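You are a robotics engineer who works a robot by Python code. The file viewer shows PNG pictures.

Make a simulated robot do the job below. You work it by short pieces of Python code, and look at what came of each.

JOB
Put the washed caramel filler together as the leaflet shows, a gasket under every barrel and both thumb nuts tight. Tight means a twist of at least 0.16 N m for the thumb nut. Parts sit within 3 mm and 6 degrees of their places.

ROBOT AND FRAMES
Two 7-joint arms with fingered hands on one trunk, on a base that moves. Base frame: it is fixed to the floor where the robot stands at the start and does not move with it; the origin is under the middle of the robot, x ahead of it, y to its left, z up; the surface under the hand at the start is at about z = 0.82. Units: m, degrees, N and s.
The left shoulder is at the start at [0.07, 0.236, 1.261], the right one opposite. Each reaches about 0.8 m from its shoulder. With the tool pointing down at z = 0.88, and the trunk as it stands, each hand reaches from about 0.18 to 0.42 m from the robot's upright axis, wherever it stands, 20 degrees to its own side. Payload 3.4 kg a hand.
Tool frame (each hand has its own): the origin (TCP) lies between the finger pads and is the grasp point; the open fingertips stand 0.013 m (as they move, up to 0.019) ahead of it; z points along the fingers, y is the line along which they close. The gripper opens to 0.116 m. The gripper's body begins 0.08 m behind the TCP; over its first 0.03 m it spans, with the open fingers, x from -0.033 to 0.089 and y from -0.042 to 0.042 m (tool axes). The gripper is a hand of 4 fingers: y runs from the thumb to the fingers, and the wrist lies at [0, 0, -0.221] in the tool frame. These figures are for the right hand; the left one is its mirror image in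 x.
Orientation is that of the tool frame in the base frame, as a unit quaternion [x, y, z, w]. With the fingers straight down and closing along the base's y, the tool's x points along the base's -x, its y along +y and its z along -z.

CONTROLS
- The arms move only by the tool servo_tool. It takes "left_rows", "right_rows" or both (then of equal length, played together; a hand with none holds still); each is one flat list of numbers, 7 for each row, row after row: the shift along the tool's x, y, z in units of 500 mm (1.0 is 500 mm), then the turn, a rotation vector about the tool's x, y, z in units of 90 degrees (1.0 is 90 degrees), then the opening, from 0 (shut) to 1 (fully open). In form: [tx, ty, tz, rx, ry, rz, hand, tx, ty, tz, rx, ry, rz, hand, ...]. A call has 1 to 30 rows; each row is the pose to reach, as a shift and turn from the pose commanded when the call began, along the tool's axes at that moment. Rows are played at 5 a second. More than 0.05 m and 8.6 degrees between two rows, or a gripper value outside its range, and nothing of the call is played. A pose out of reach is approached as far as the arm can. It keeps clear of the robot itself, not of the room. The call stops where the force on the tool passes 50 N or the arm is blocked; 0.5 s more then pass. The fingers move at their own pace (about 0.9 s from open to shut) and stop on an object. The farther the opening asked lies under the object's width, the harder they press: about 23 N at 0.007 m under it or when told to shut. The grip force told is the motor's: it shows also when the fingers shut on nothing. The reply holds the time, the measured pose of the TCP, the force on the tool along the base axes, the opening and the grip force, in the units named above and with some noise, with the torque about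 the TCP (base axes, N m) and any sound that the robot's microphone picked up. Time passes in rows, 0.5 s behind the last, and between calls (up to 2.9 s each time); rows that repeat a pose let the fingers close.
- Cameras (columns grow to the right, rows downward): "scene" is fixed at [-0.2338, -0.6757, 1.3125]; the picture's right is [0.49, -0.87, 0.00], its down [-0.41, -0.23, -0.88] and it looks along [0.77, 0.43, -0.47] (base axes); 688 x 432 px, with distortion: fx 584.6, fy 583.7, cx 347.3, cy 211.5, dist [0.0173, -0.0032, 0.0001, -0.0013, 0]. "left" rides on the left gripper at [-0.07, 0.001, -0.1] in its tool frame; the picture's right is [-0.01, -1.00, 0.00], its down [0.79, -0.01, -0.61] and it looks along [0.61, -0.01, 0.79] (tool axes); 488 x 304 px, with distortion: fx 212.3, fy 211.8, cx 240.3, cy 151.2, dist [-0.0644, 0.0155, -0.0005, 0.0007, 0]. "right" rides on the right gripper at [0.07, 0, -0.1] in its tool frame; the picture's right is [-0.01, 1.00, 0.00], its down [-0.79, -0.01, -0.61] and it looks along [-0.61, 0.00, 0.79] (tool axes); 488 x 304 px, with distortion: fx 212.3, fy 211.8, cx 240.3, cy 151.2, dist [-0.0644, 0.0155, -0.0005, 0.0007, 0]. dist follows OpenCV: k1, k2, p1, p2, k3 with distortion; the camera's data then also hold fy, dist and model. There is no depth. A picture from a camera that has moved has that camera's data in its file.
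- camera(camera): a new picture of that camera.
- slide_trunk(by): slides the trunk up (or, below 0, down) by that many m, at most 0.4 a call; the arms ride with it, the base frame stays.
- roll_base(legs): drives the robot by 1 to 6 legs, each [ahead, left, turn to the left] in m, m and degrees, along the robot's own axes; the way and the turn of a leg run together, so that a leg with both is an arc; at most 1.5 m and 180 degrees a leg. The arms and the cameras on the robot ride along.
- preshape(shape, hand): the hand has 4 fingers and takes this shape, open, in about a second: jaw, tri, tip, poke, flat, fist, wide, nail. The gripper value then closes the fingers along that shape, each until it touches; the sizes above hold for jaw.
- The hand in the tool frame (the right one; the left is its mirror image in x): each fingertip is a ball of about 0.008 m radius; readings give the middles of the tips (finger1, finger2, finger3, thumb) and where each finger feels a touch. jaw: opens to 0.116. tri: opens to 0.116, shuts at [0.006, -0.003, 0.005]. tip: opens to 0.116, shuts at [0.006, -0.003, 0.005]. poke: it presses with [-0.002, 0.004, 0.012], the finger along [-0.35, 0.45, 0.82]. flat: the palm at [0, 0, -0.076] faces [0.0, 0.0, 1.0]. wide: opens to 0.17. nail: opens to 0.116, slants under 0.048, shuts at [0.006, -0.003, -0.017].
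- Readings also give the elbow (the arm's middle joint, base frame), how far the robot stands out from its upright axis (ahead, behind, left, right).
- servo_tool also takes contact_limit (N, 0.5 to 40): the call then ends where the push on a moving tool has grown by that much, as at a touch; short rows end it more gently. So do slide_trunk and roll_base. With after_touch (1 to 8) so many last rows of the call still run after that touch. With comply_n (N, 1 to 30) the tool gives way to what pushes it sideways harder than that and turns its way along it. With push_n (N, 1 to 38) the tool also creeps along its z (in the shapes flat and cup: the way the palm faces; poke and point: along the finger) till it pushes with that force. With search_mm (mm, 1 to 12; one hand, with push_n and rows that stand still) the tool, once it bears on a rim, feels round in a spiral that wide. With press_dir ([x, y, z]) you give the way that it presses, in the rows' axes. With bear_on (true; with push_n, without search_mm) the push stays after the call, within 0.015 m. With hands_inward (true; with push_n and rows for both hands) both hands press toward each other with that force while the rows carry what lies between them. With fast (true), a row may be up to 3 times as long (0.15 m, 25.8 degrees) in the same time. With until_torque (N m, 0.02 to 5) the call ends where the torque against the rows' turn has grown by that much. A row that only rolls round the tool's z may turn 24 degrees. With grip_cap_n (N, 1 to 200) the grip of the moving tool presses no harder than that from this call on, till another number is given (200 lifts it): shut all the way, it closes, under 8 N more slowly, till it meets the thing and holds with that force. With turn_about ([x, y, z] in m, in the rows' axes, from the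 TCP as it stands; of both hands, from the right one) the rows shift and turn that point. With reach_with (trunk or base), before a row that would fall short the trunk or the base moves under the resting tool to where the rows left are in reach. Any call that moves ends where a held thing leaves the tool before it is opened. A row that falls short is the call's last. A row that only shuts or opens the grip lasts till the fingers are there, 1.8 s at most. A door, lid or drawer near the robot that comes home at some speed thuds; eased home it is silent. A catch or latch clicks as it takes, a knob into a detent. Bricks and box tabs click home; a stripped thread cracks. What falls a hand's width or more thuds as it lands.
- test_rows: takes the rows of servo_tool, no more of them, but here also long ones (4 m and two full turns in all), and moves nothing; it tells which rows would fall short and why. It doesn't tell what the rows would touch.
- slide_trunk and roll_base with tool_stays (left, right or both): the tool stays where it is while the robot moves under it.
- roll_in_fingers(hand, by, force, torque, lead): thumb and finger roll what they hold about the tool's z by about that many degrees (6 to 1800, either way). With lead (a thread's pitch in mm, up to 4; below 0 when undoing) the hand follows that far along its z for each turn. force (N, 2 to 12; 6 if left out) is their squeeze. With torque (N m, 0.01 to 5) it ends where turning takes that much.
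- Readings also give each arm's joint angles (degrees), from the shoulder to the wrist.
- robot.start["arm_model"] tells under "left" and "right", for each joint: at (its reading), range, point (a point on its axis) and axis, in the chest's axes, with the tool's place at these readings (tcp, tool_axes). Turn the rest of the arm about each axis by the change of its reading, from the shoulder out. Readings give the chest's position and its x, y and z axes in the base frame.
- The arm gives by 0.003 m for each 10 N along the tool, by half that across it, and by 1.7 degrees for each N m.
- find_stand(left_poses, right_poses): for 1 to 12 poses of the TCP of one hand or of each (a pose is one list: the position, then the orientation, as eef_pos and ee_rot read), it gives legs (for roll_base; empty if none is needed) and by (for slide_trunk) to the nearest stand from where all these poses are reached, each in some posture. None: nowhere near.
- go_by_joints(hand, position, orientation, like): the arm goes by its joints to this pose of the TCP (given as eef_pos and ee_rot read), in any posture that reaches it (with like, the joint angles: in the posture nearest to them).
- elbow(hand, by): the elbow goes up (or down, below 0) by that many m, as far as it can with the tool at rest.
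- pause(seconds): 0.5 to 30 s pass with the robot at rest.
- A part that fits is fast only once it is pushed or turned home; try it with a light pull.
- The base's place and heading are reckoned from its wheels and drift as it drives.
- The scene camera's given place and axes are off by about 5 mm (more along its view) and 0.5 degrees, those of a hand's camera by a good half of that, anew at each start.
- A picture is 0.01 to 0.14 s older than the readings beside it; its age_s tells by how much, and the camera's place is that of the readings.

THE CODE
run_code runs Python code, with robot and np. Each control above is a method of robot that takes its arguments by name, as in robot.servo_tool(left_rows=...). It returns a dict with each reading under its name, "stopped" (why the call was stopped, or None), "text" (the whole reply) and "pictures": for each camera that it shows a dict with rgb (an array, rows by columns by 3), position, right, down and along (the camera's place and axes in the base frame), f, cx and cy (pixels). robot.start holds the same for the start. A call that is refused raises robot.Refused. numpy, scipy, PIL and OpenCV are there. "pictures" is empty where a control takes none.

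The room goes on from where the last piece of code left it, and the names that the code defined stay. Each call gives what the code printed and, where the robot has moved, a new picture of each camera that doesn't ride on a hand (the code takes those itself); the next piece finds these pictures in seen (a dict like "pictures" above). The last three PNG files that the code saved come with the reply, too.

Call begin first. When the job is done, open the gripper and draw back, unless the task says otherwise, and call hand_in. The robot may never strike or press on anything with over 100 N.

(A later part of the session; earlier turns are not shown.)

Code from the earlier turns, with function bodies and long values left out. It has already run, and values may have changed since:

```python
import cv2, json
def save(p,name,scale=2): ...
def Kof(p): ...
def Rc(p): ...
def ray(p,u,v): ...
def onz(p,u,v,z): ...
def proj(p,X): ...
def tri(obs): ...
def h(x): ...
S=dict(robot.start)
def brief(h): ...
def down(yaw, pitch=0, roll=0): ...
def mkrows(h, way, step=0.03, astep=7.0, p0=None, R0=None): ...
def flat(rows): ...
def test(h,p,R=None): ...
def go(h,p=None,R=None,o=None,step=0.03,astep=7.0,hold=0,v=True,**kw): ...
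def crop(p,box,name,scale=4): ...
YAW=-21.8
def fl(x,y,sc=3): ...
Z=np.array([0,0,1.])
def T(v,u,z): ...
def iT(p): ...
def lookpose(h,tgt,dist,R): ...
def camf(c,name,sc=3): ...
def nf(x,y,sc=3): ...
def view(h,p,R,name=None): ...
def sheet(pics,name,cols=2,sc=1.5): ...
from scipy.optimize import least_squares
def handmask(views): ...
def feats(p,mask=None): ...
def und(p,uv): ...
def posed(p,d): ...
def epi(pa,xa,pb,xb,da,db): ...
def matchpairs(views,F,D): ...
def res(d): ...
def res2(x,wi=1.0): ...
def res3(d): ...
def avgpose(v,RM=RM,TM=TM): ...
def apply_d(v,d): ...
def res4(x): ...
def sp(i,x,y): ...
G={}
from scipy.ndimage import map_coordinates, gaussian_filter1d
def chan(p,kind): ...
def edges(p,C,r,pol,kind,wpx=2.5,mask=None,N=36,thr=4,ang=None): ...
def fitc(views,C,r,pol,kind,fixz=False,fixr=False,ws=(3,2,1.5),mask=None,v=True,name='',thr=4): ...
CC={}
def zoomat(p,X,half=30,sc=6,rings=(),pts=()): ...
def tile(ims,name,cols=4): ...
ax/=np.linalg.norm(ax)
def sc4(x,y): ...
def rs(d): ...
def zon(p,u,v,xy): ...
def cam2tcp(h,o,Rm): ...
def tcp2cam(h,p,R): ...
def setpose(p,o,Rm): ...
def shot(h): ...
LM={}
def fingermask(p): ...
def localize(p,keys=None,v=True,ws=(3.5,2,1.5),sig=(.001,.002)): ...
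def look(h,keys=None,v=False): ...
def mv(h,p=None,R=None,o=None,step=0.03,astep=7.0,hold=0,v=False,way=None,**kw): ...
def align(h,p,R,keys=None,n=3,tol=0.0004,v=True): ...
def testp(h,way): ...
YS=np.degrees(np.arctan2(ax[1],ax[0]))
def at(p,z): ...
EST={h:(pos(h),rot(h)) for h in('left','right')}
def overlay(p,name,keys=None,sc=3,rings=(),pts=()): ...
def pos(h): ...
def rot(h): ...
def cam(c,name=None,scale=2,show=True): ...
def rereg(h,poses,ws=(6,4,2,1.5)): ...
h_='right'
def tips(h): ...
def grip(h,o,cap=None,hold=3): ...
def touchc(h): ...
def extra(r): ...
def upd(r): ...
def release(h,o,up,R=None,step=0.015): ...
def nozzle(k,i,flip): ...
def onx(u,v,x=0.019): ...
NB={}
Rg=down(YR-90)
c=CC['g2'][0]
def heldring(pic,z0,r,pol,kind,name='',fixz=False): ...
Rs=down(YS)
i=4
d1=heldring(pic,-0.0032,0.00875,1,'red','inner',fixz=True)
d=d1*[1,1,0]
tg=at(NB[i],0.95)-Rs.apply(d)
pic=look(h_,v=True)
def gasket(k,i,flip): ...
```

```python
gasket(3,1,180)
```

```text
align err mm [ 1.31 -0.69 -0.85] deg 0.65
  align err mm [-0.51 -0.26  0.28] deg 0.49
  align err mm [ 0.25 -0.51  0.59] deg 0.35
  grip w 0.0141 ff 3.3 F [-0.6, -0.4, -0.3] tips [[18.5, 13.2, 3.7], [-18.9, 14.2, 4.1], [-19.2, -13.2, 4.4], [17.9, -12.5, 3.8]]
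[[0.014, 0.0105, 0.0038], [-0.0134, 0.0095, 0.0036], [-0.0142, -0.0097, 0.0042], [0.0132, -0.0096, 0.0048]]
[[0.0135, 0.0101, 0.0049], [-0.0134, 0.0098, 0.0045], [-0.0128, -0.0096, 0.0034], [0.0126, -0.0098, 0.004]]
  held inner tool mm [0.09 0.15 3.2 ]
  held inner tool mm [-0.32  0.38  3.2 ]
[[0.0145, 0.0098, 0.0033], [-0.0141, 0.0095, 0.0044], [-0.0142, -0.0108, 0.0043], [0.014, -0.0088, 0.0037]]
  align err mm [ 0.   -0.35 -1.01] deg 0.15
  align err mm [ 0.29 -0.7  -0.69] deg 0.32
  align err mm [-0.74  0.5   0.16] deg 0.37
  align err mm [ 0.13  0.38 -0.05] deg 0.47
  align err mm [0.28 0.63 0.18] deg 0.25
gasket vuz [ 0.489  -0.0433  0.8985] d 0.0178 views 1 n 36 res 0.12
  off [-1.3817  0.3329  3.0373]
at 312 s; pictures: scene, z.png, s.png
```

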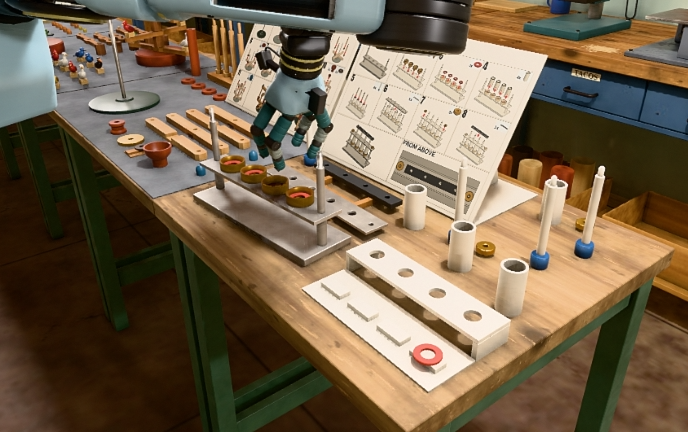

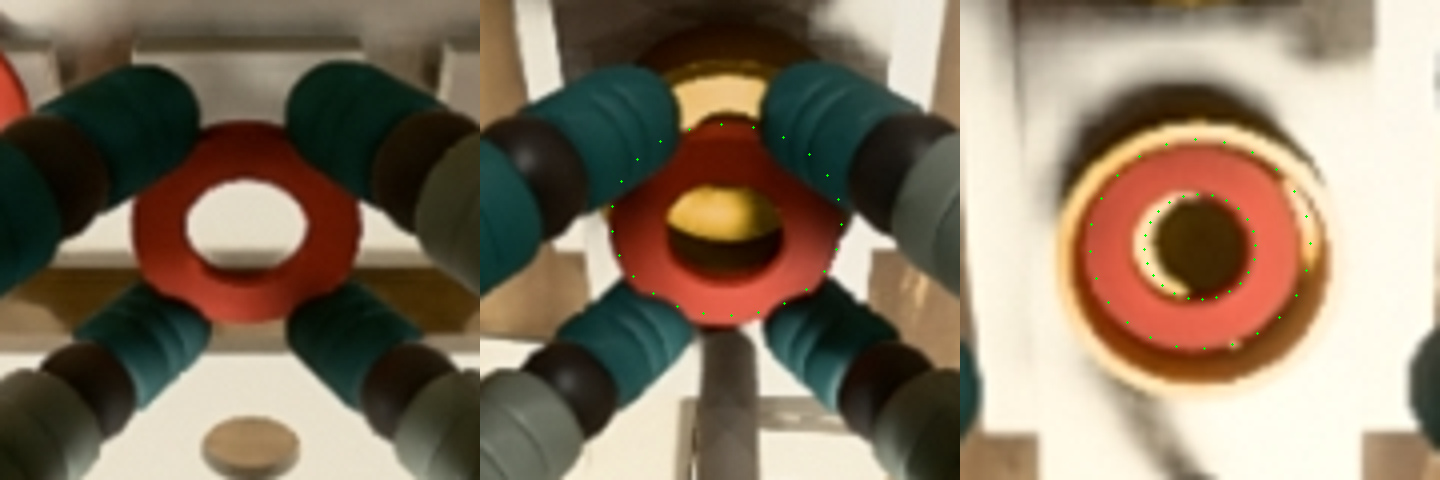

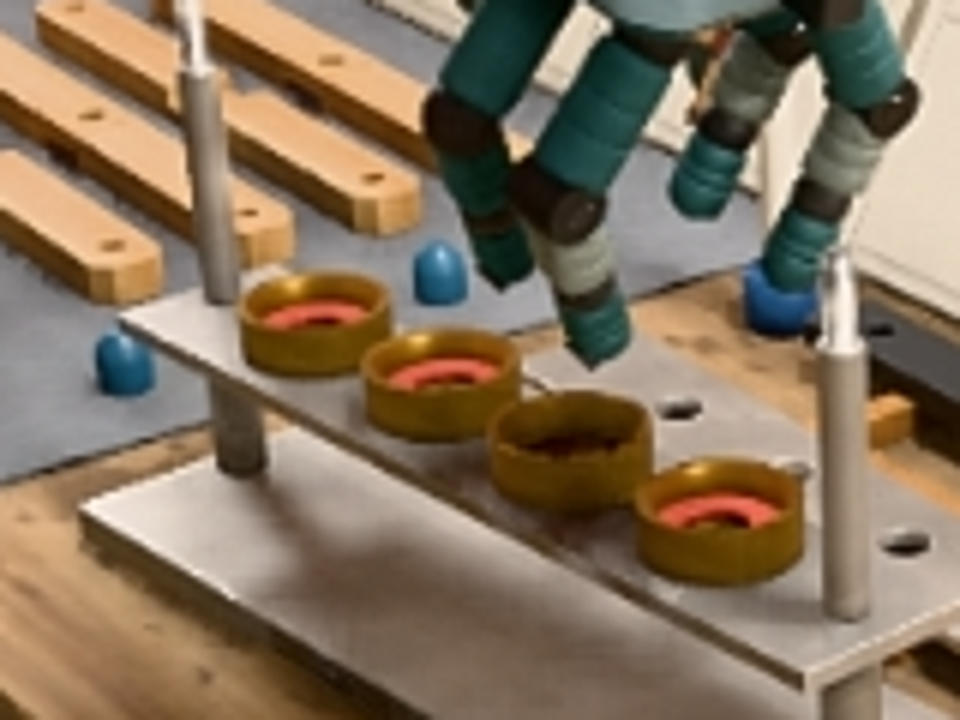

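```python
gasket(4,2,180)
```

```text
align err mm [-0.28  0.44 -1.16] deg 0.35
  align err mm [ 0.66 -0.14 -0.46] deg 0.28
  align err mm [-0.83  0.09  0.53] deg 0.52
  grip w 0.0126 ff 3.1 F [0.4, -0.5, -0.6] tips [[19.3, 13.0, 3.4], [-19.5, 12.9, 4.3], [-19.0, -13.4, 4.8], [18.9, -14.0, 4.9]]
[[0.014, 0.0103, 0.0031], [-0.0127, 0.0095, 0.004], [-0.0136, -0.0097, 0.0033], [0.0141, -0.0101, 0.0042]]
[[0.0155, 0.0103, 0.0039], [-0.0133, 0.0096, 0.0038], [-0.014, -0.0085, 0.0041], [0.0141, -0.0096, 0.0039]]
  held inner tool mm [-0.31 -0.32  3.2 ]
  held inner tool mm [-0.56 -0.34  3.2 ]
[[0.0136, 0.0086, 0.004], [-0.0145, 0.0086, 0.0037], [-0.0142, -0.01, 0.0033], [0.0133, -0.0104, 0.004]]
  align err mm [-1.15  1.18 -1.07] deg 0.26
  align err mm [0.35 0.03 0.01] deg 0.30
gasket vuz [0.4852 0.0186 0.8985] d 0.0179 views 1 n 36 res 0.05
  off [1.4063 0.1411 3.1902]
at 340 s; pictures: scene, z.png, s.png
```

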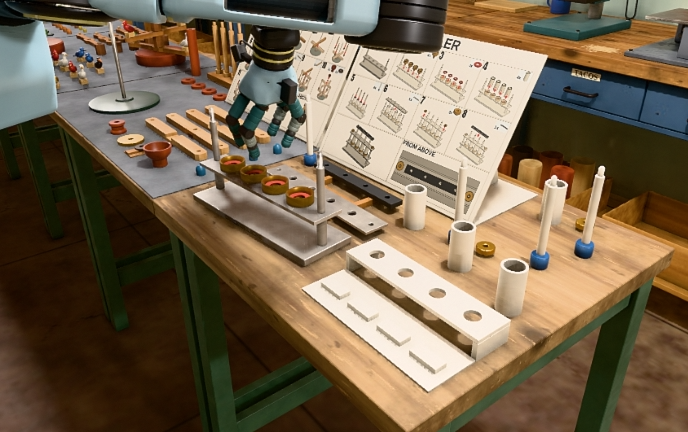

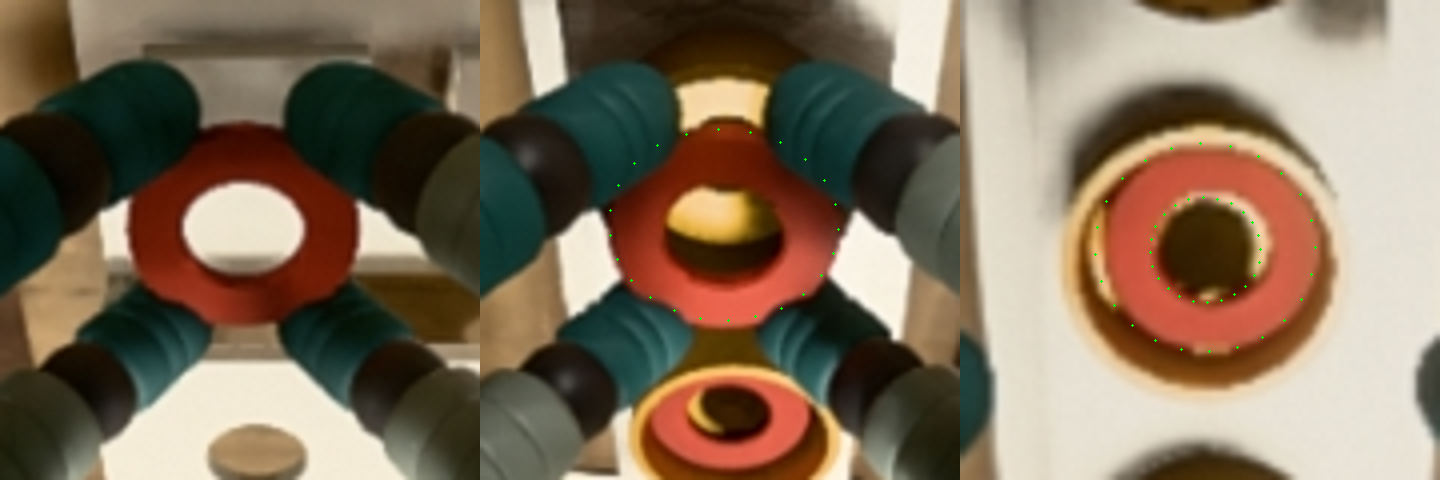

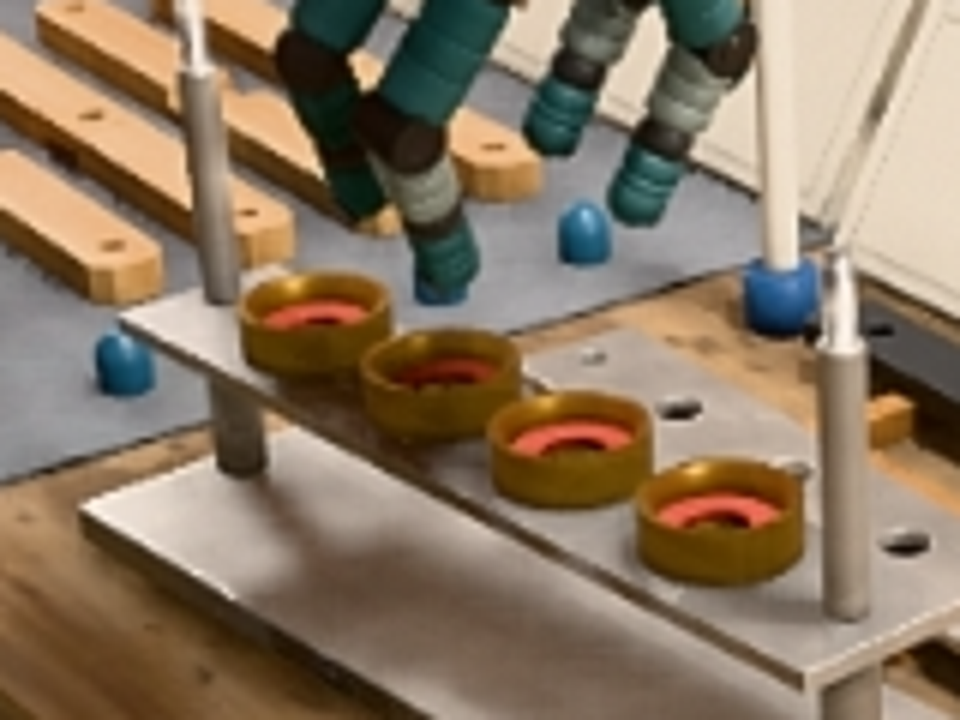

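```python
def pickbarrel(k,R,zc=1.075):
    c=CC['b'+k][0];p0=EST[h_][0]
    mv(h_,way=[(at(p0,max(1.04,p0[2])),None,0.42),(at(c,1.04),R,0.42),(at(c,0.925),R,None)],hold=1); assert not S['stopped']
    align(h_,at(c,0.925),R,v=False,tol=0.0006,n=2)
    mv(h_,at(c,0.883),R,step=0.008,contact_limit=3); assert not S['stopped']
    pic=align(h_,at(c,0.883),R,n=2,tol=0.0005)
    grip(h_,0.0,12);print(S.get('right_touch'))
    LM.pop('b'+k,None)
    mv(h_,at(c,0.895),R,step=0.004)
    mv(h_,at(c,zc),R,step=0.025,hold=1); assert len(S.get('right_touch',[]))>=3
def overbarrel(i,Rs,zc=1.075):
    mv(h_,way=[(at(NB[i],zc),Rs,None),(at(NB[i],0.99),Rs,None)],step=0.025,astep=6,hold=1); assert not S['stopped']
    pic=look(h_)
    C,_=fitc([pic],pic['tcp']+Z*0.008,0.01355,1,'gray',fixr=True,mask=fingermask(pic),v=False,ws=(4,2,1.5)); print('free z',(C-pic['tcp'])*1000)
    C,_=fitc([pic],pic['tcp']+Z*0.008,0.01355,1,'gray',fixr=True,fixz=True,mask=fingermask(pic),v=False,ws=(4,2,1.5)); d=C-pic['tcp'];print('fix z',d*1000,'tool',pic['R'].inv().apply(d)*1000)
    print(S.get('right_touch'))
    tg=at(NB[i],0.978)-d*[1,1,0]
    pic=align(h_,tg,Rs,n=3,tol=0.0005)
    zb=pic['tcp'][2]+0.008-0.070
    overlay(pic,'o.png',rings=[(at(NB[i],zb),0.018),(at(NB[i],zb+0.07),0.018),(at(NB[i],0.909),0.0215)])
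    s_=cam('scene',show=False)
    tile([zoomat(s_,at(NB[i],0.93),45,10,rings=[(at(NB[i],zb),0.018),(at(NB[i],zb+0.07),0.018)])],'s.png')
    return tg
pickbarrel('A',down(YAW-90))
Rs=down(YS-180)
tg=overbarrel(1,Rs)
```

```text
align err mm [ 0.05 -0.41 -0.04] deg 0.12
  grip w 0.0132 ff 11.6 F [0.5, 0.2, -0.2] tips [[18.7, 13.0, 4.0], [-18.4, 13.1, 4.0], [-19.0, -13.5, 4.4], [18.8, -10.8, 2.9]]
[[0.0151, 0.0095, 0.0029], [-0.0144, 0.0099, 0.0035], [-0.0145, -0.0095, 0.0047], [0.0135, -0.0092, 0.0026]]
free z [ 0.7793  2.0895 11.6718]
fix z [ 0.3176 -0.082   8.    ] tool [-0.0204  0.3194 -8.0003]
[[0.0145, 0.0089, 0.0027], [-0.0141, 0.0091, 0.0042], [-0.015, -0.0085, 0.0044], [0.0144, -0.0073, 0.0032]]
  align err mm [-1.34  0.8  -9.98] deg 0.24
  align err mm [ 0.25 -0.38 -0.63] deg 0.17
at 356 s; pictures: scene, o.png, s.png
```

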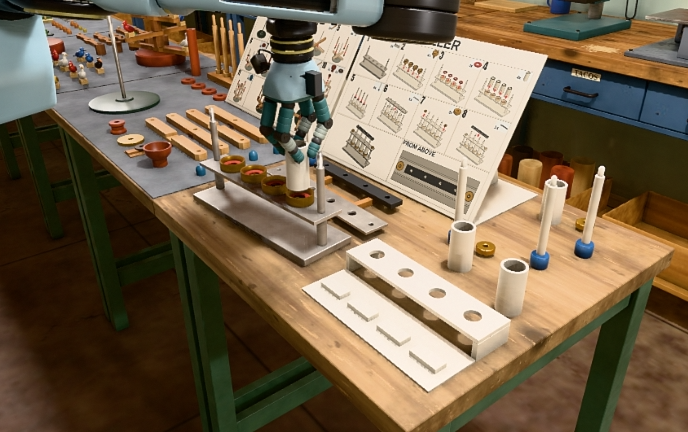

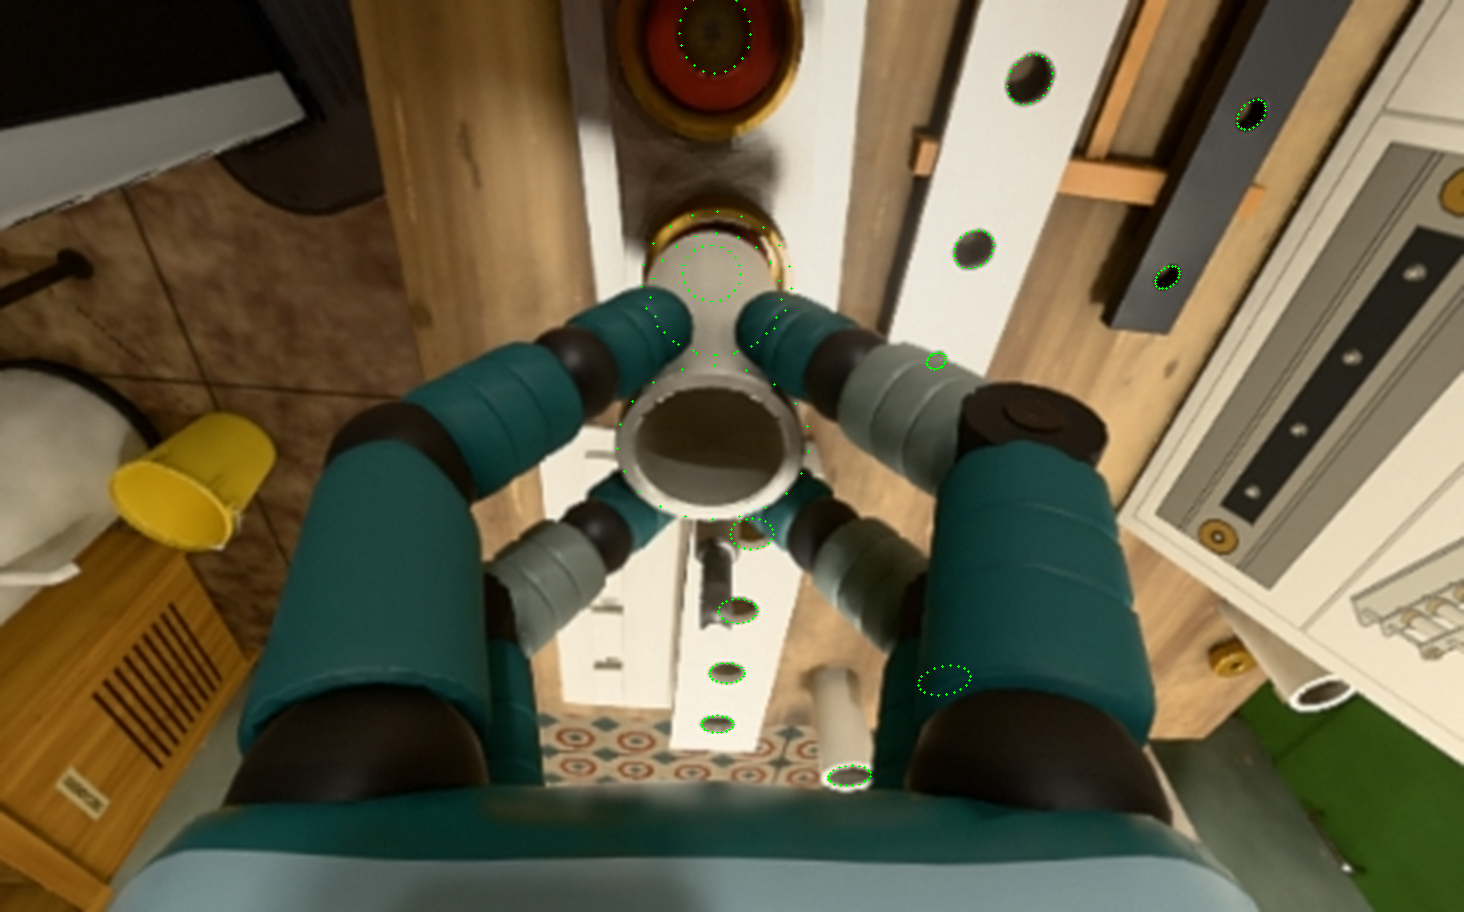

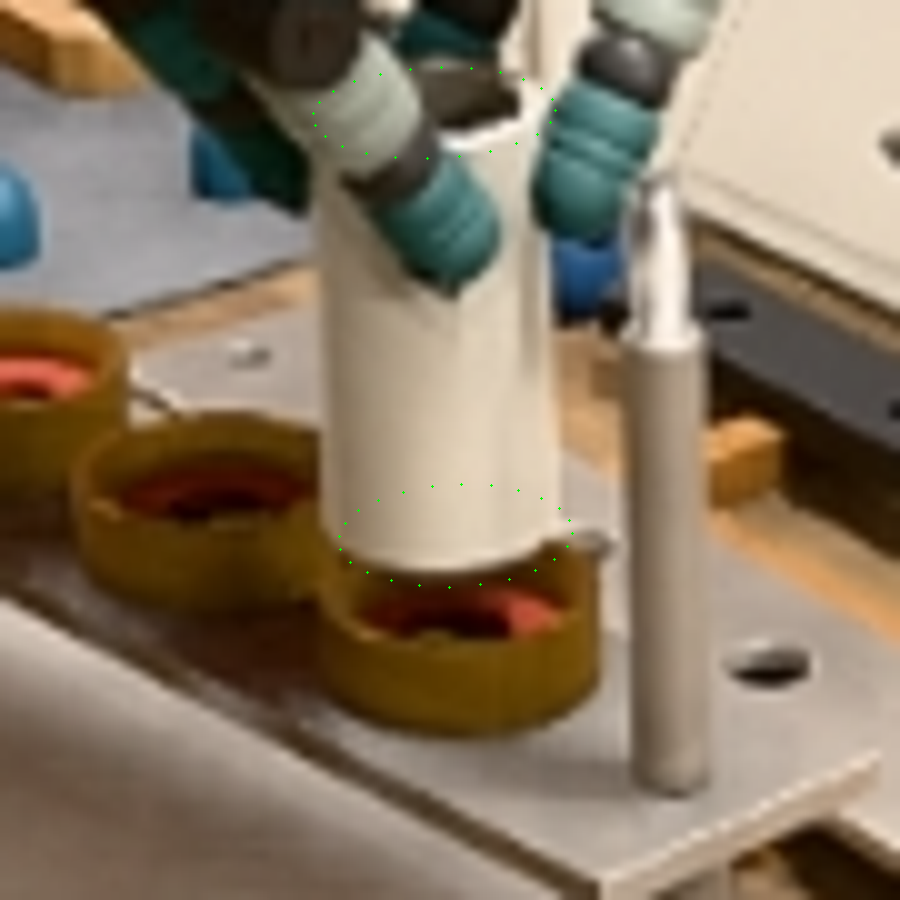

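```python
def frame_of(a):
    e1=np.cross(a,[0,1,0]);e1/=np.linalg.norm(e1);return e1,np.cross(a,e1)
def cylpts(p,B,a,spec):
    # spec items: ('side',r,s0,s1,n) ('ring',r,s,n,part) ; s measured along axis a from B; returns 3D pts and tangents
    e1,e2=frame_of(a);X=[];Tn=[]
    for it in spec:
        if it[0]=='side':
            _,r,s0,s1,n=it
            for s_ in np.linspace(s0,s1,n):
                C=B+a*s_;w=p['position']-C;w=w-a*(w@a);D=np.linalg.norm(w);w/=D;t=np.cross(a,w);cs=r/D
                for sg in(-1,1): X.append(C+r*(w*cs+sg*t*np.sqrt(1-cs*cs)));Tn.append(a)
        else:
            _,r,s_,n,part=it;C=B+a*s_;w=p['position']-C;w=w-a*(w@a);w/=np.linalg.norm(w);t=np.cross(a,w)
            for th in np.radians(np.linspace(part[0],part[1],n)):
                X.append(C+r*(w*np.cos(th)+t*np.sin(th)));Tn.append(-w*np.sin(th)+t*np.cos(th))
    return np.array(X),np.array(Tn)
def findedges(p,X,Tn,w,mask,thr=5):
    uv=proj(p,X);t=proj(p,X+Tn*1e-4)-uv;t/=np.linalg.norm(t,axis=1,keepdims=True);nr=np.c_[t[:,1],-t[:,0]]
    ss=np.arange(-w-1,w+1.01,0.1);im=p['rgb'].astype(float);Hh,W=im.shape[:2];out=np.full((len(X),2),np.nan)
    for k,(q,nn,tt) in enumerate(zip(uv,nr,t)):
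        if not(3<q[0]<W-4 and 3<q[1]<Hh-4) or (mask is not None and not mask[int(q[1]),int(q[0])]): continue
        pts=q+ss[:,None]*nn;g=0
        for ch in range(3):
            prof=sum(map_coordinates(im[...,ch],[pts[:,1]+j*tt[1],pts[:,0]+j*tt[0]],order=1) for j in(-.7,0,.7))/3
            g=g+(gaussian_filter1d(prof,5,order=1,mode='nearest')*10)**2
        g=np.sqrt(g/3)[10:-10];j=np.argmax(g)
        if g[j]>thr and 0<j<len(g)-1: out[k]=pts[10+j]
    return out,nr
def fitcyl(obs,B0,a0=Z,L=0.07,sig=(.003,.003,.003,.04,.04),ws=(3,2,1.5),v=True):
    # obs: list of (pic,spec); params: shift of the top point (3), tilt (2)
    B0=np.array(B0,float);e1,e2=frame_of(a0)
    def geo(x):
        a=a0+e1*x[3]+e2*x[4];a/=np.linalg.norm(a);top=B0+a0*L+x[:3];return top-a*L,a
    x=np.zeros(5);masks=[fingermask(p) for p,_ in obs]
    for w in ws:
        B,a=geo(x);E=[findedges(p,*cylpts(p,B,a,sp_),w*(0.6 if p['f']>400 else 1),m) for (p,sp_),m in zip(obs,masks)]
        def raw(x):
            B,a=geo(x);o=[]
            for (p,sp_),(e,nr) in zip(obs,E):
                ok=~np.isnan(e[:,0]);o.append((((proj(p,cylpts(p,B,a,sp_)[0])-e)*nr).sum(1))[ok])
            return o
        def rs(x):
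            e=np.concatenate(raw(x));return np.r_[np.sign(e)*np.sqrt(np.log1p((e/0.35)**2))*0.7,x/np.array(sig)]
        x=least_squares(rs,x,x_scale=[.001]*3+[.01]*2).x
    B,a=geo(x)
    if v: print('  cyl n',[len(e) for e in raw(x)],'res',[round(float(np.median(abs(e))),2) if len(e) else None for e in raw(x)],'tilt deg vu',np.round(np.degrees(iT(a)[:2]),2))
    return B,a
def zoomcyl(p,B,a,spec,X,half,sc):
    im=zoomat(p,X,half,sc);c=proj(p,X)[0];x0,y0=int(round(c[0]))-half,int(round(c[1]))-half
    for q in proj(p,cylpts(p,B,a,spec)[0]): cv2.circle(im,(int(round((q[0]-x0+0.5)*sc-0.5)),int(round((q[1]-y0+0.5)*sc-0.5))),1,(0,255,0),-1)
    return im
BH=[('side',0.018,0.002,0.064,14),('ring',0.018,0,14,(-70,70)),('ring',0.0135,0.07,30,(0,348)),('ring',0.018,0.07,16,(90,270))]
BS=[('side',0.018,0.002,0.05,12),('ring',0.018,0,14,(-70,70)),('ring',0.0135,0.07,16,(0,338))]
def heldbarrel(i,B0=None):
    pic=look(h_);s_=cam('scene',show=False)
    B0=pic['tcp']-Z*0.062 if B0 is None else B0
    B,a=fitcyl([(pic,BH),(s_,BS)],B0)
    print('  foot-cup vuz',np.round(iT(B-NB[i])*1000,2),'foot-tcp',np.round(iT(B-pic['tcp'])*1000,2))
    tile([zoomcyl(pic,B,a,BH,B+a*0.045,70,5),zoomcyl(s_,B,a,BS,B+a*0.03,35,10)],'z.png')
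    return B,a,pic
B,a,pic=heldbarrel(1)
```

```text
cyl n [42, 32] res [0.26, 0.13] tilt deg vu [0.3  0.45]
  foot-cup vuz [-1.2   1.12 23.77] foot-tcp [ -0.47   0.92 -59.43]
at 356 s; pictures: z.png
```

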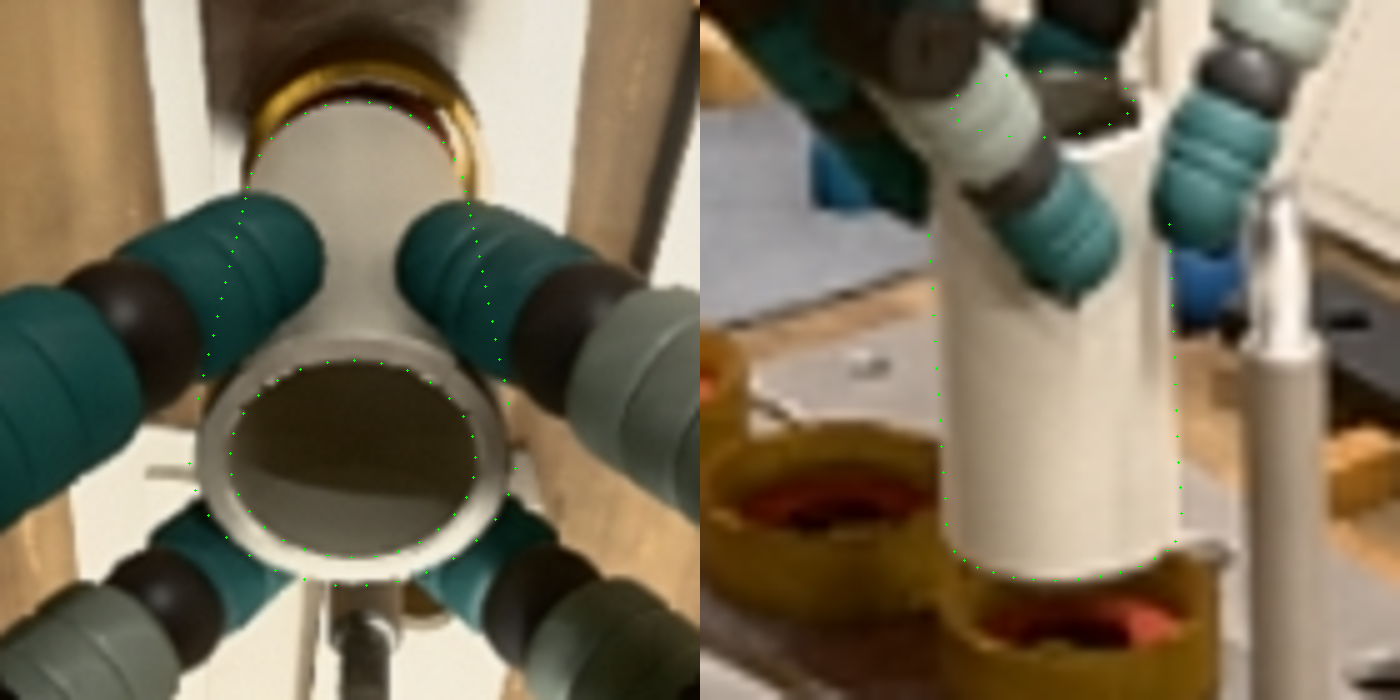

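```python
def servofoot(i,Rs,tgt,n=3,tol=0.0005,B0=None):
    for k in range(n+1):
        B,a,pic=heldbarrel(i,B0)
        e=(tgt-B)*[1,1,0]
        if np.linalg.norm(e)<tol or k==n: break
        mv(h_,EST[h_][0]+e,Rs,hold=1); B0=B+e
    return B,a
B,a=servofoot(1,Rs,NB[1])
p0=EST[h_][0].copy()
mv(h_,at(p0,0.953),Rs,step=0.002,contact_limit=3,v=True)
pic=look(h_);print(iT(EST[h_][0]-NB[1])*1000, 'moved',(EST[h_][0]-p0)*1000,S.get('right_touch'))
crop(cam('scene',show=False),(220,110,380,230),'s.png',6)
```

```text
cyl n [41, 33] res [0.24, 0.12] tilt deg vu [0.31 0.46]
  foot-cup vuz [-1.18  1.14 23.73] foot-tcp [ -0.45   0.92 -59.43]
  cyl n [40, 34] res [0.32, 0.16] tilt deg vu [0.42 0.2 ]
  foot-cup vuz [ 0.21  0.07 23.95] foot-tcp [ -0.58   1.07 -59.71]
  >> stopped in row 14 (right hand): the force on the tool changed by as much as was asked; the commanded pose now lies on the row's line, as far along as the tool got
right t 359.4 p [ 0.441  -0.2219  0.9595] yaw -106.7 z [-0.0044 -0.0008 -1.    ] F [-0.3, 0.5, -0.2] M [-0.02, -0.02, -0.03] w 0.0123 ff 12.3 stop stopped in row 14 (right hand): the force on the tool changed by as much as was asked; the commanded pose now lies on the row's line, as far along as the tool got
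   elbow [0.2659, -0.4631, 1.239] joints [77.9, 55.7, -93.3, 113.9, 78.3, -80.8, 75.9]
[ 0.272  -0.1488 64.7162] moved [ -0.1677   0.9785 -18.9426] [[0.0147, 0.0086, 0.0027], [-0.0135, 0.0088, 0.0043], [-0.0153, -0.0093, 0.004], [0.0146, -0.0082, 0.0026]]
at 359 s; pictures: scene, z.png, s.png
```

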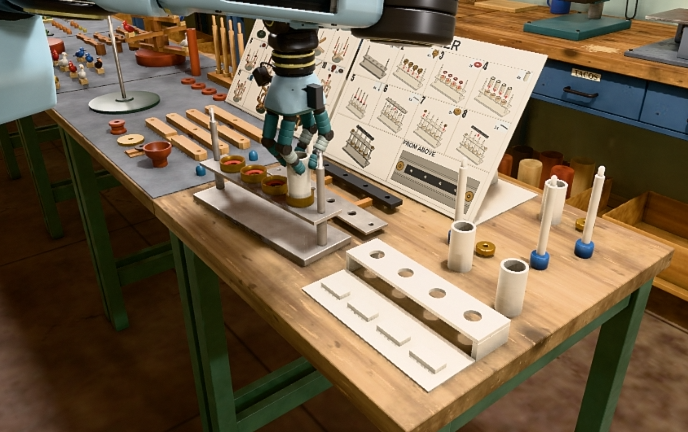

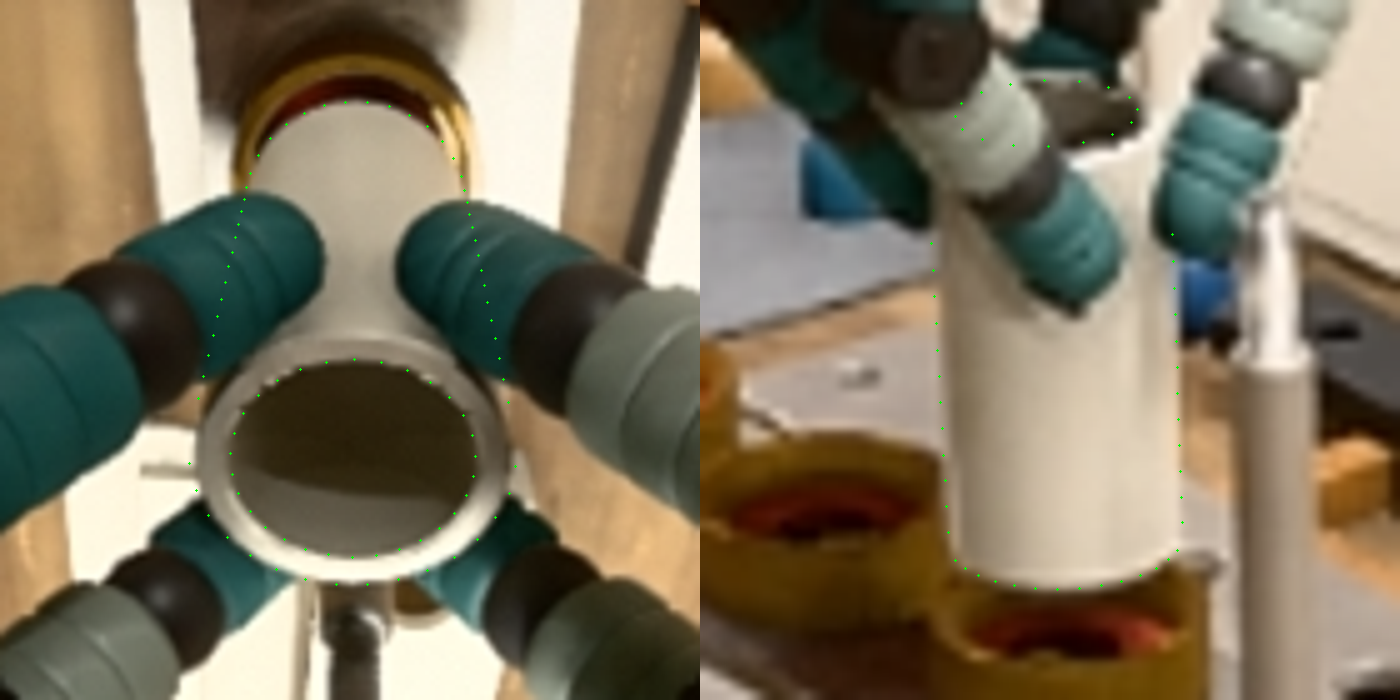

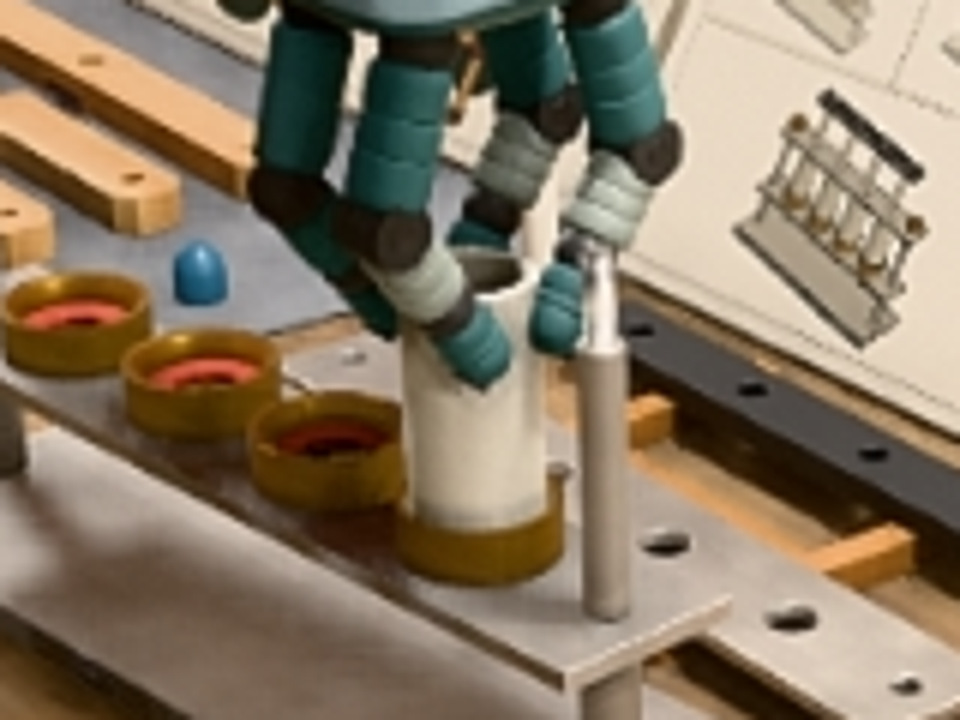

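```python
release(h_,0.36,1.04)
LM.pop('ng1')
def placebarrel(i,Rs,zc=1.075,ht=0.978):
    mv(h_,way=[(at(NB[i],zc),Rs,None),(at(NB[i],ht),Rs,None)],step=0.025,astep=6,hold=1); assert not S['stopped']
    LM.pop('ng%d'%i,None)
    B,a=servofoot(i,Rs,NB[i])
    assert np.linalg.norm((B-NB[i])[:2])<0.001
    p0=EST[h_][0].copy()
    mv(h_,at(p0,0.953),Rs,step=0.002,contact_limit=3,v=True)
    pic=look(h_);d=iT(EST[h_][0]-NB[i])*1000;print('seated',d)
    crop(cam('scene',show=False),(180,100,340,220),'s.png',6)
    assert d[2]<67.5
    release(h_,0.36,1.04)
pickbarrel('B',down(25))
placebarrel(4,down(YS))
```

```text
align err mm [0.42 1.08 0.99] deg 0.33
  align err mm [-0.46  0.68  1.03] deg 0.26
  align err mm [-0.62 -1.56  0.27] deg 0.43
  grip w 0.0 ff 12.4 F [0.6, -0.3, -0.6] tips [[19.3, 9.7, 4.2], [-18.4, 4.4, 3.0], [-19.3, -6.0, 2.1], [19.2, -1.6, 2.6]]
None
Traceback (most recent call last):
  File "code44", line 15, in <module>
    pickbarrel('B',down(25))
    ~~~~~~~~~~^^^^^^^^^^^^^^
  File "code41", line 11, in pickbarrel
    mv(h_,at(c,zc),R,step=0.025,hold=1); assert len(S.get('right_touch',[]))>=3
                                                ^^^^^^^^^^^^^^^^^^^^^^^^^^^^^^^
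AssertionError
at 379 s; pictures: scene
```

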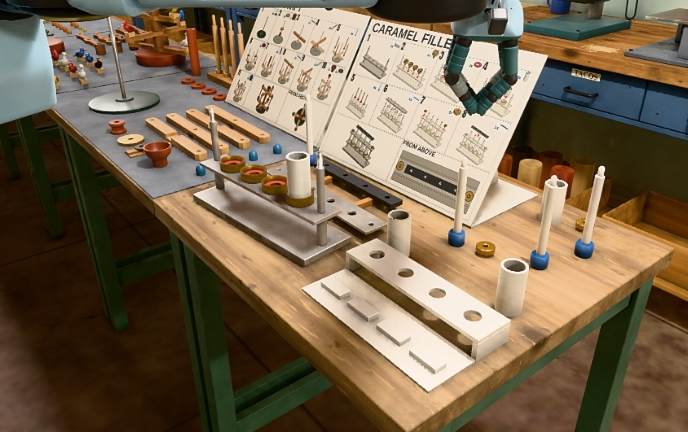

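```python
print(S['text'][-500:])
VB=[]
for p_,R_ in [(T(0.60,-0.20,1.06),down(YAW,-20)),(T(0.62,-0.20,1.06),down(YAW+80,-15)),(T(0.62,-0.12,1.06),down(YAW-60,-15))]:
    mv(h_,p_,R_,o=1.0,hold=1); VB.append(look(h_,v=True))
overlay(VB[0],'o.png',rings=[(at(G['p1'],0.843),0.013),(CC['n1'][0],0.014)],pts=[G['p1']])
overlay(VB[2],'o2.png',rings=[(at(G['p1'],0.843),0.013),(CC['n1'][0],0.014)],pts=[G['p1']])
s_=cam('scene',show=False);crop(s_,(290,140,620,340),'s.png',4)
print(iT(onz(s_,398.5,215,0.891)))
```

```text
], [-0.0184, 0.0044, 0.003], [-0.0193, -0.006, 0.0021], [0.0187, -0.0018, 0.0039]]
right_joint angles: [89.9, 75.0, -86.1, 87.7, 90.0, -94.1, -102.5]
right_elbow: [0.1887, -0.5092, 1.2772]
right joints allow a turn about the tool's z of: [270.0, -70.0]
trunk travel left (down, up): [-0.783, 0.157]
robot x, y, heading: [0.022, -0.018, 0.1]
stands out: [0.517, 0.263, 0.569, 0.55]
chest position: [0.0234, -0.0195, 1.2762]
chest axes: [[1.0, -0.0008, -0.0014], [0.0008, 1.0, 0.0], [0.0014, 0.0, 1.0]]
  loc ['pb3', 'tp0', 'tp1', 'tp3', 'tp4', 'tp5', 'rk1', 'rk2', 'rk3', 'rk4', 'ng3', 'ng2'] d [ 0.8  0.  -0.4 -0.1 -1.4  0.4] res 0.12
  loc ['pb0', 'pb1', 'pb2', 'pb3', 'tp0', 'tp1', 'tp2', 'tp3', 'tp4', 'rk1', 'rk2'] d [ 0.5  0.9  0.3 -0.2  0.3  2. ] res 0.12
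  loc ['pb0', 'pb1', 'bC', 'tp0', 'tp1', 'rk1', 'rk2'] d [ 0.3  0.1 -0.1  0.8 -0.6  1. ] res 0.20
[ 0.5789 -0.1734  0.891 ]
at 389 s; pictures: scene, o.png, o2.png, s.png
```

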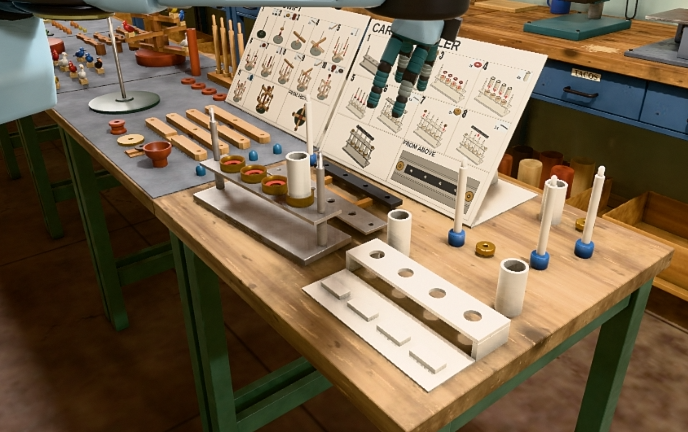

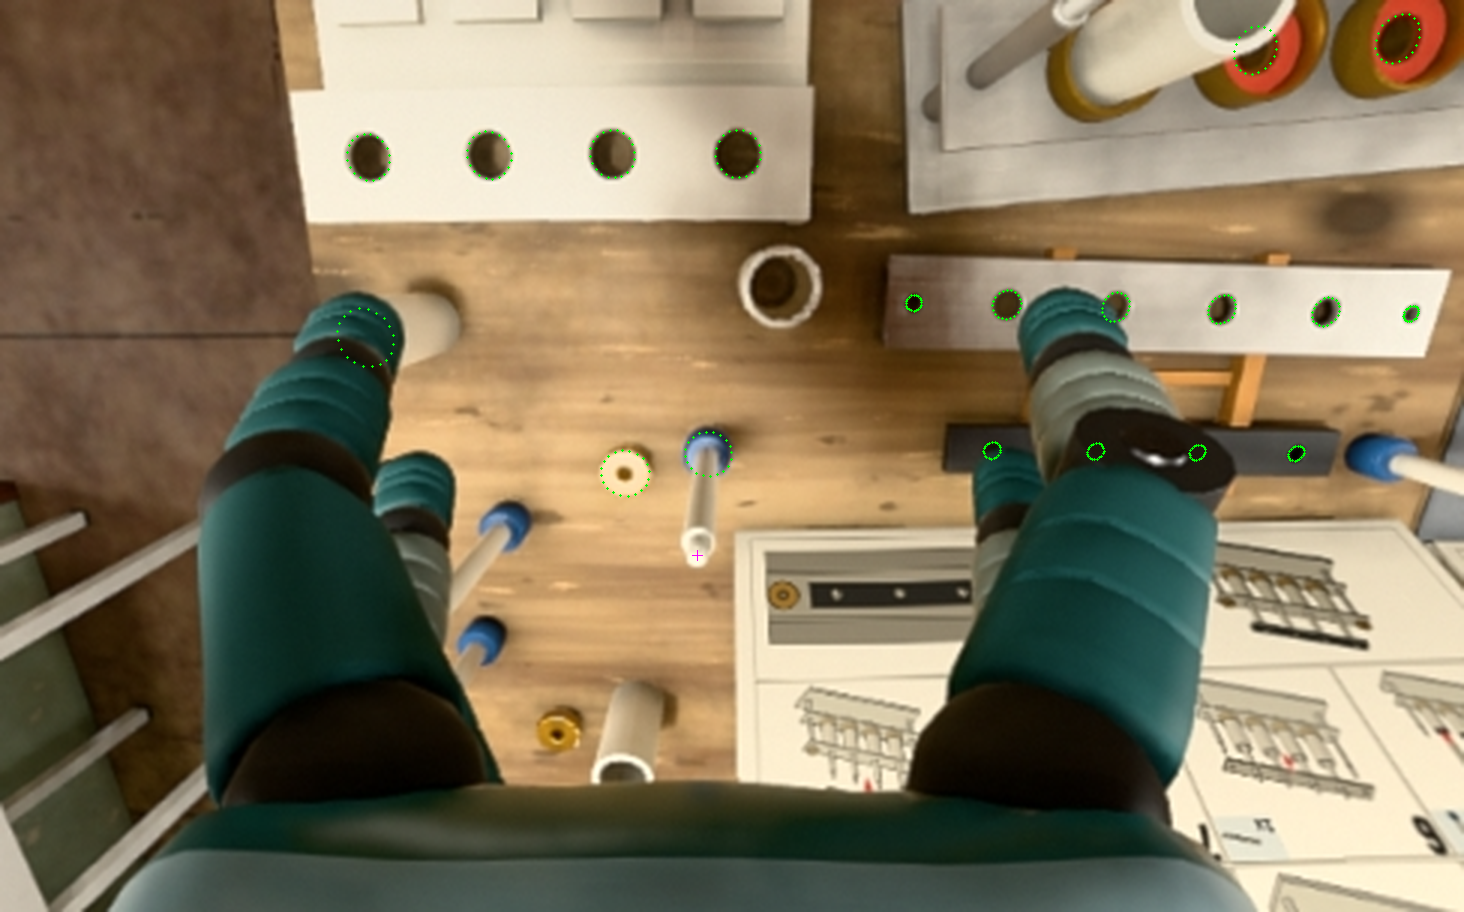

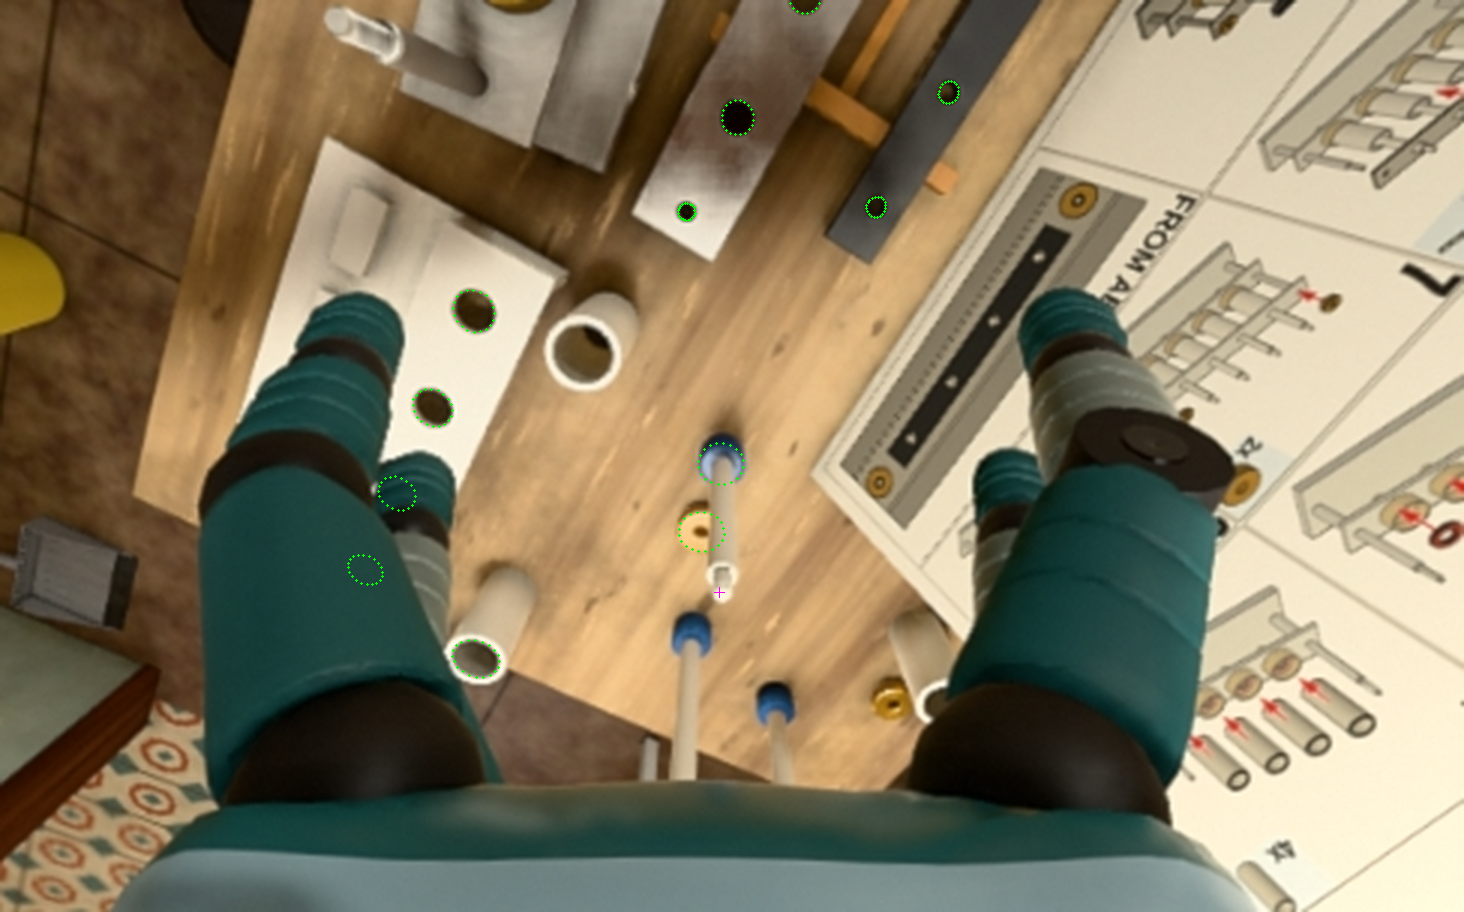

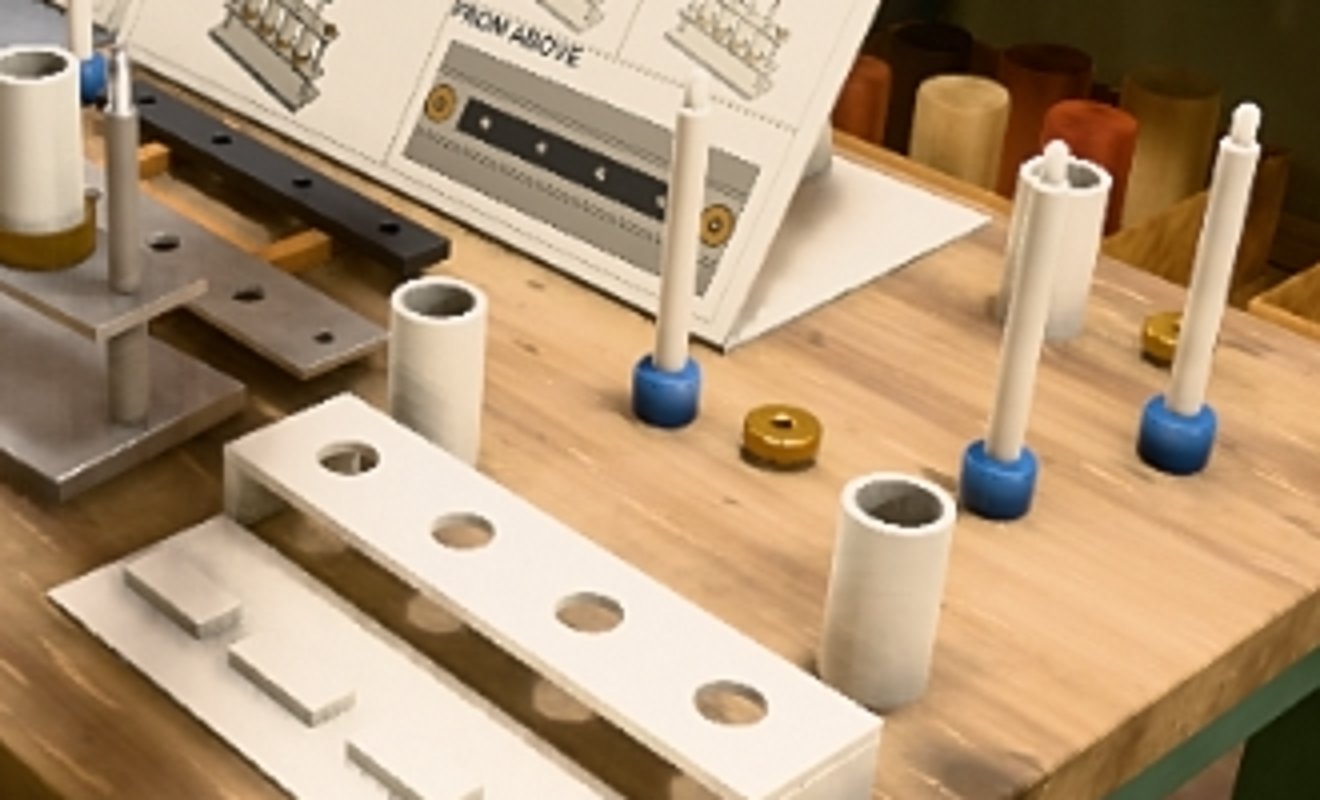

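```python
CC['bB']=fitc(VB,T(0.5789,-0.1734,0.891),0.0135,1,'gray',name='bB');LM['bB']=(*CC['bB'],1,'gray')
def pickbarrel(k,R,zc=1.075):
    c=CC['b'+k][0];p0=EST[h_][0]
    mv(h_,way=[(at(p0,max(1.04,p0[2])),None,0.42),(at(c,1.04),R,0.42),(at(c,0.925),R,None)],hold=1); assert not S['stopped']
    align(h_,at(c,0.925),R,v=False,tol=0.0006,n=2)
    mv(h_,at(c,0.883),R,step=0.008,contact_limit=3); assert not S['stopped']
    pic=align(h_,at(c,0.883),R,n=4,tol=0.0005)
    grip(h_,0.22,6,hold=1)
    grip(h_,0.09,6);print(S.get('right_touch')); assert len(S.get('right_touch',[]))>=3
    LM.pop('b'+k,None)
    mv(h_,at(c,0.895),R,step=0.004,hold=1);print(S.get('right_touch'),S['right_finger_force']); assert len(S.get('right_touch',[]))>=3
    mv(h_,at(c,zc),R,step=0.025,hold=1); assert len(S.get('right_touch',[]))>=3
pickbarrel('B',down(YAW))
pic=look(h_);overlay(pic,'o.png')
```

```text
bB vuz [ 0.5804 -0.1732  0.8922] d 0.0276 views 3 n 108 res 0.10
  align err mm [-0.54  0.06 -1.03] deg 0.32
  align err mm [-0.17  0.07 -0.2 ] deg 0.32
  grip w 0.0253 ff 0.1 F [-0.1, 0.5, -0.1] tips [[19.0, 19.0, 3.0], [-19.1, 18.9, 4.4], [-19.0, -19.2, 5.1], [19.0, -19.2, 3.6]]
  grip w 0.0168 ff 5.3 F [0.5, -0.6, 0.3] tips [[19.0, 14.8, 3.9], [-19.2, 15.3, 4.5], [-18.9, -14.5, 4.0], [19.1, -13.7, 4.7]]
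[[0.0133, 0.0125, 0.0038], [-0.0146, 0.01, 0.0042], [-0.0135, -0.0115, 0.0036], [0.0148, -0.009, 0.004]]
[[0.0134, 0.0119, 0.004], [-0.0148, 0.0102, 0.0042], [-0.0141, -0.0111, 0.004], [0.0146, -0.0092, 0.0042]] 6.1
at 405 s; pictures: scene, o.png
```

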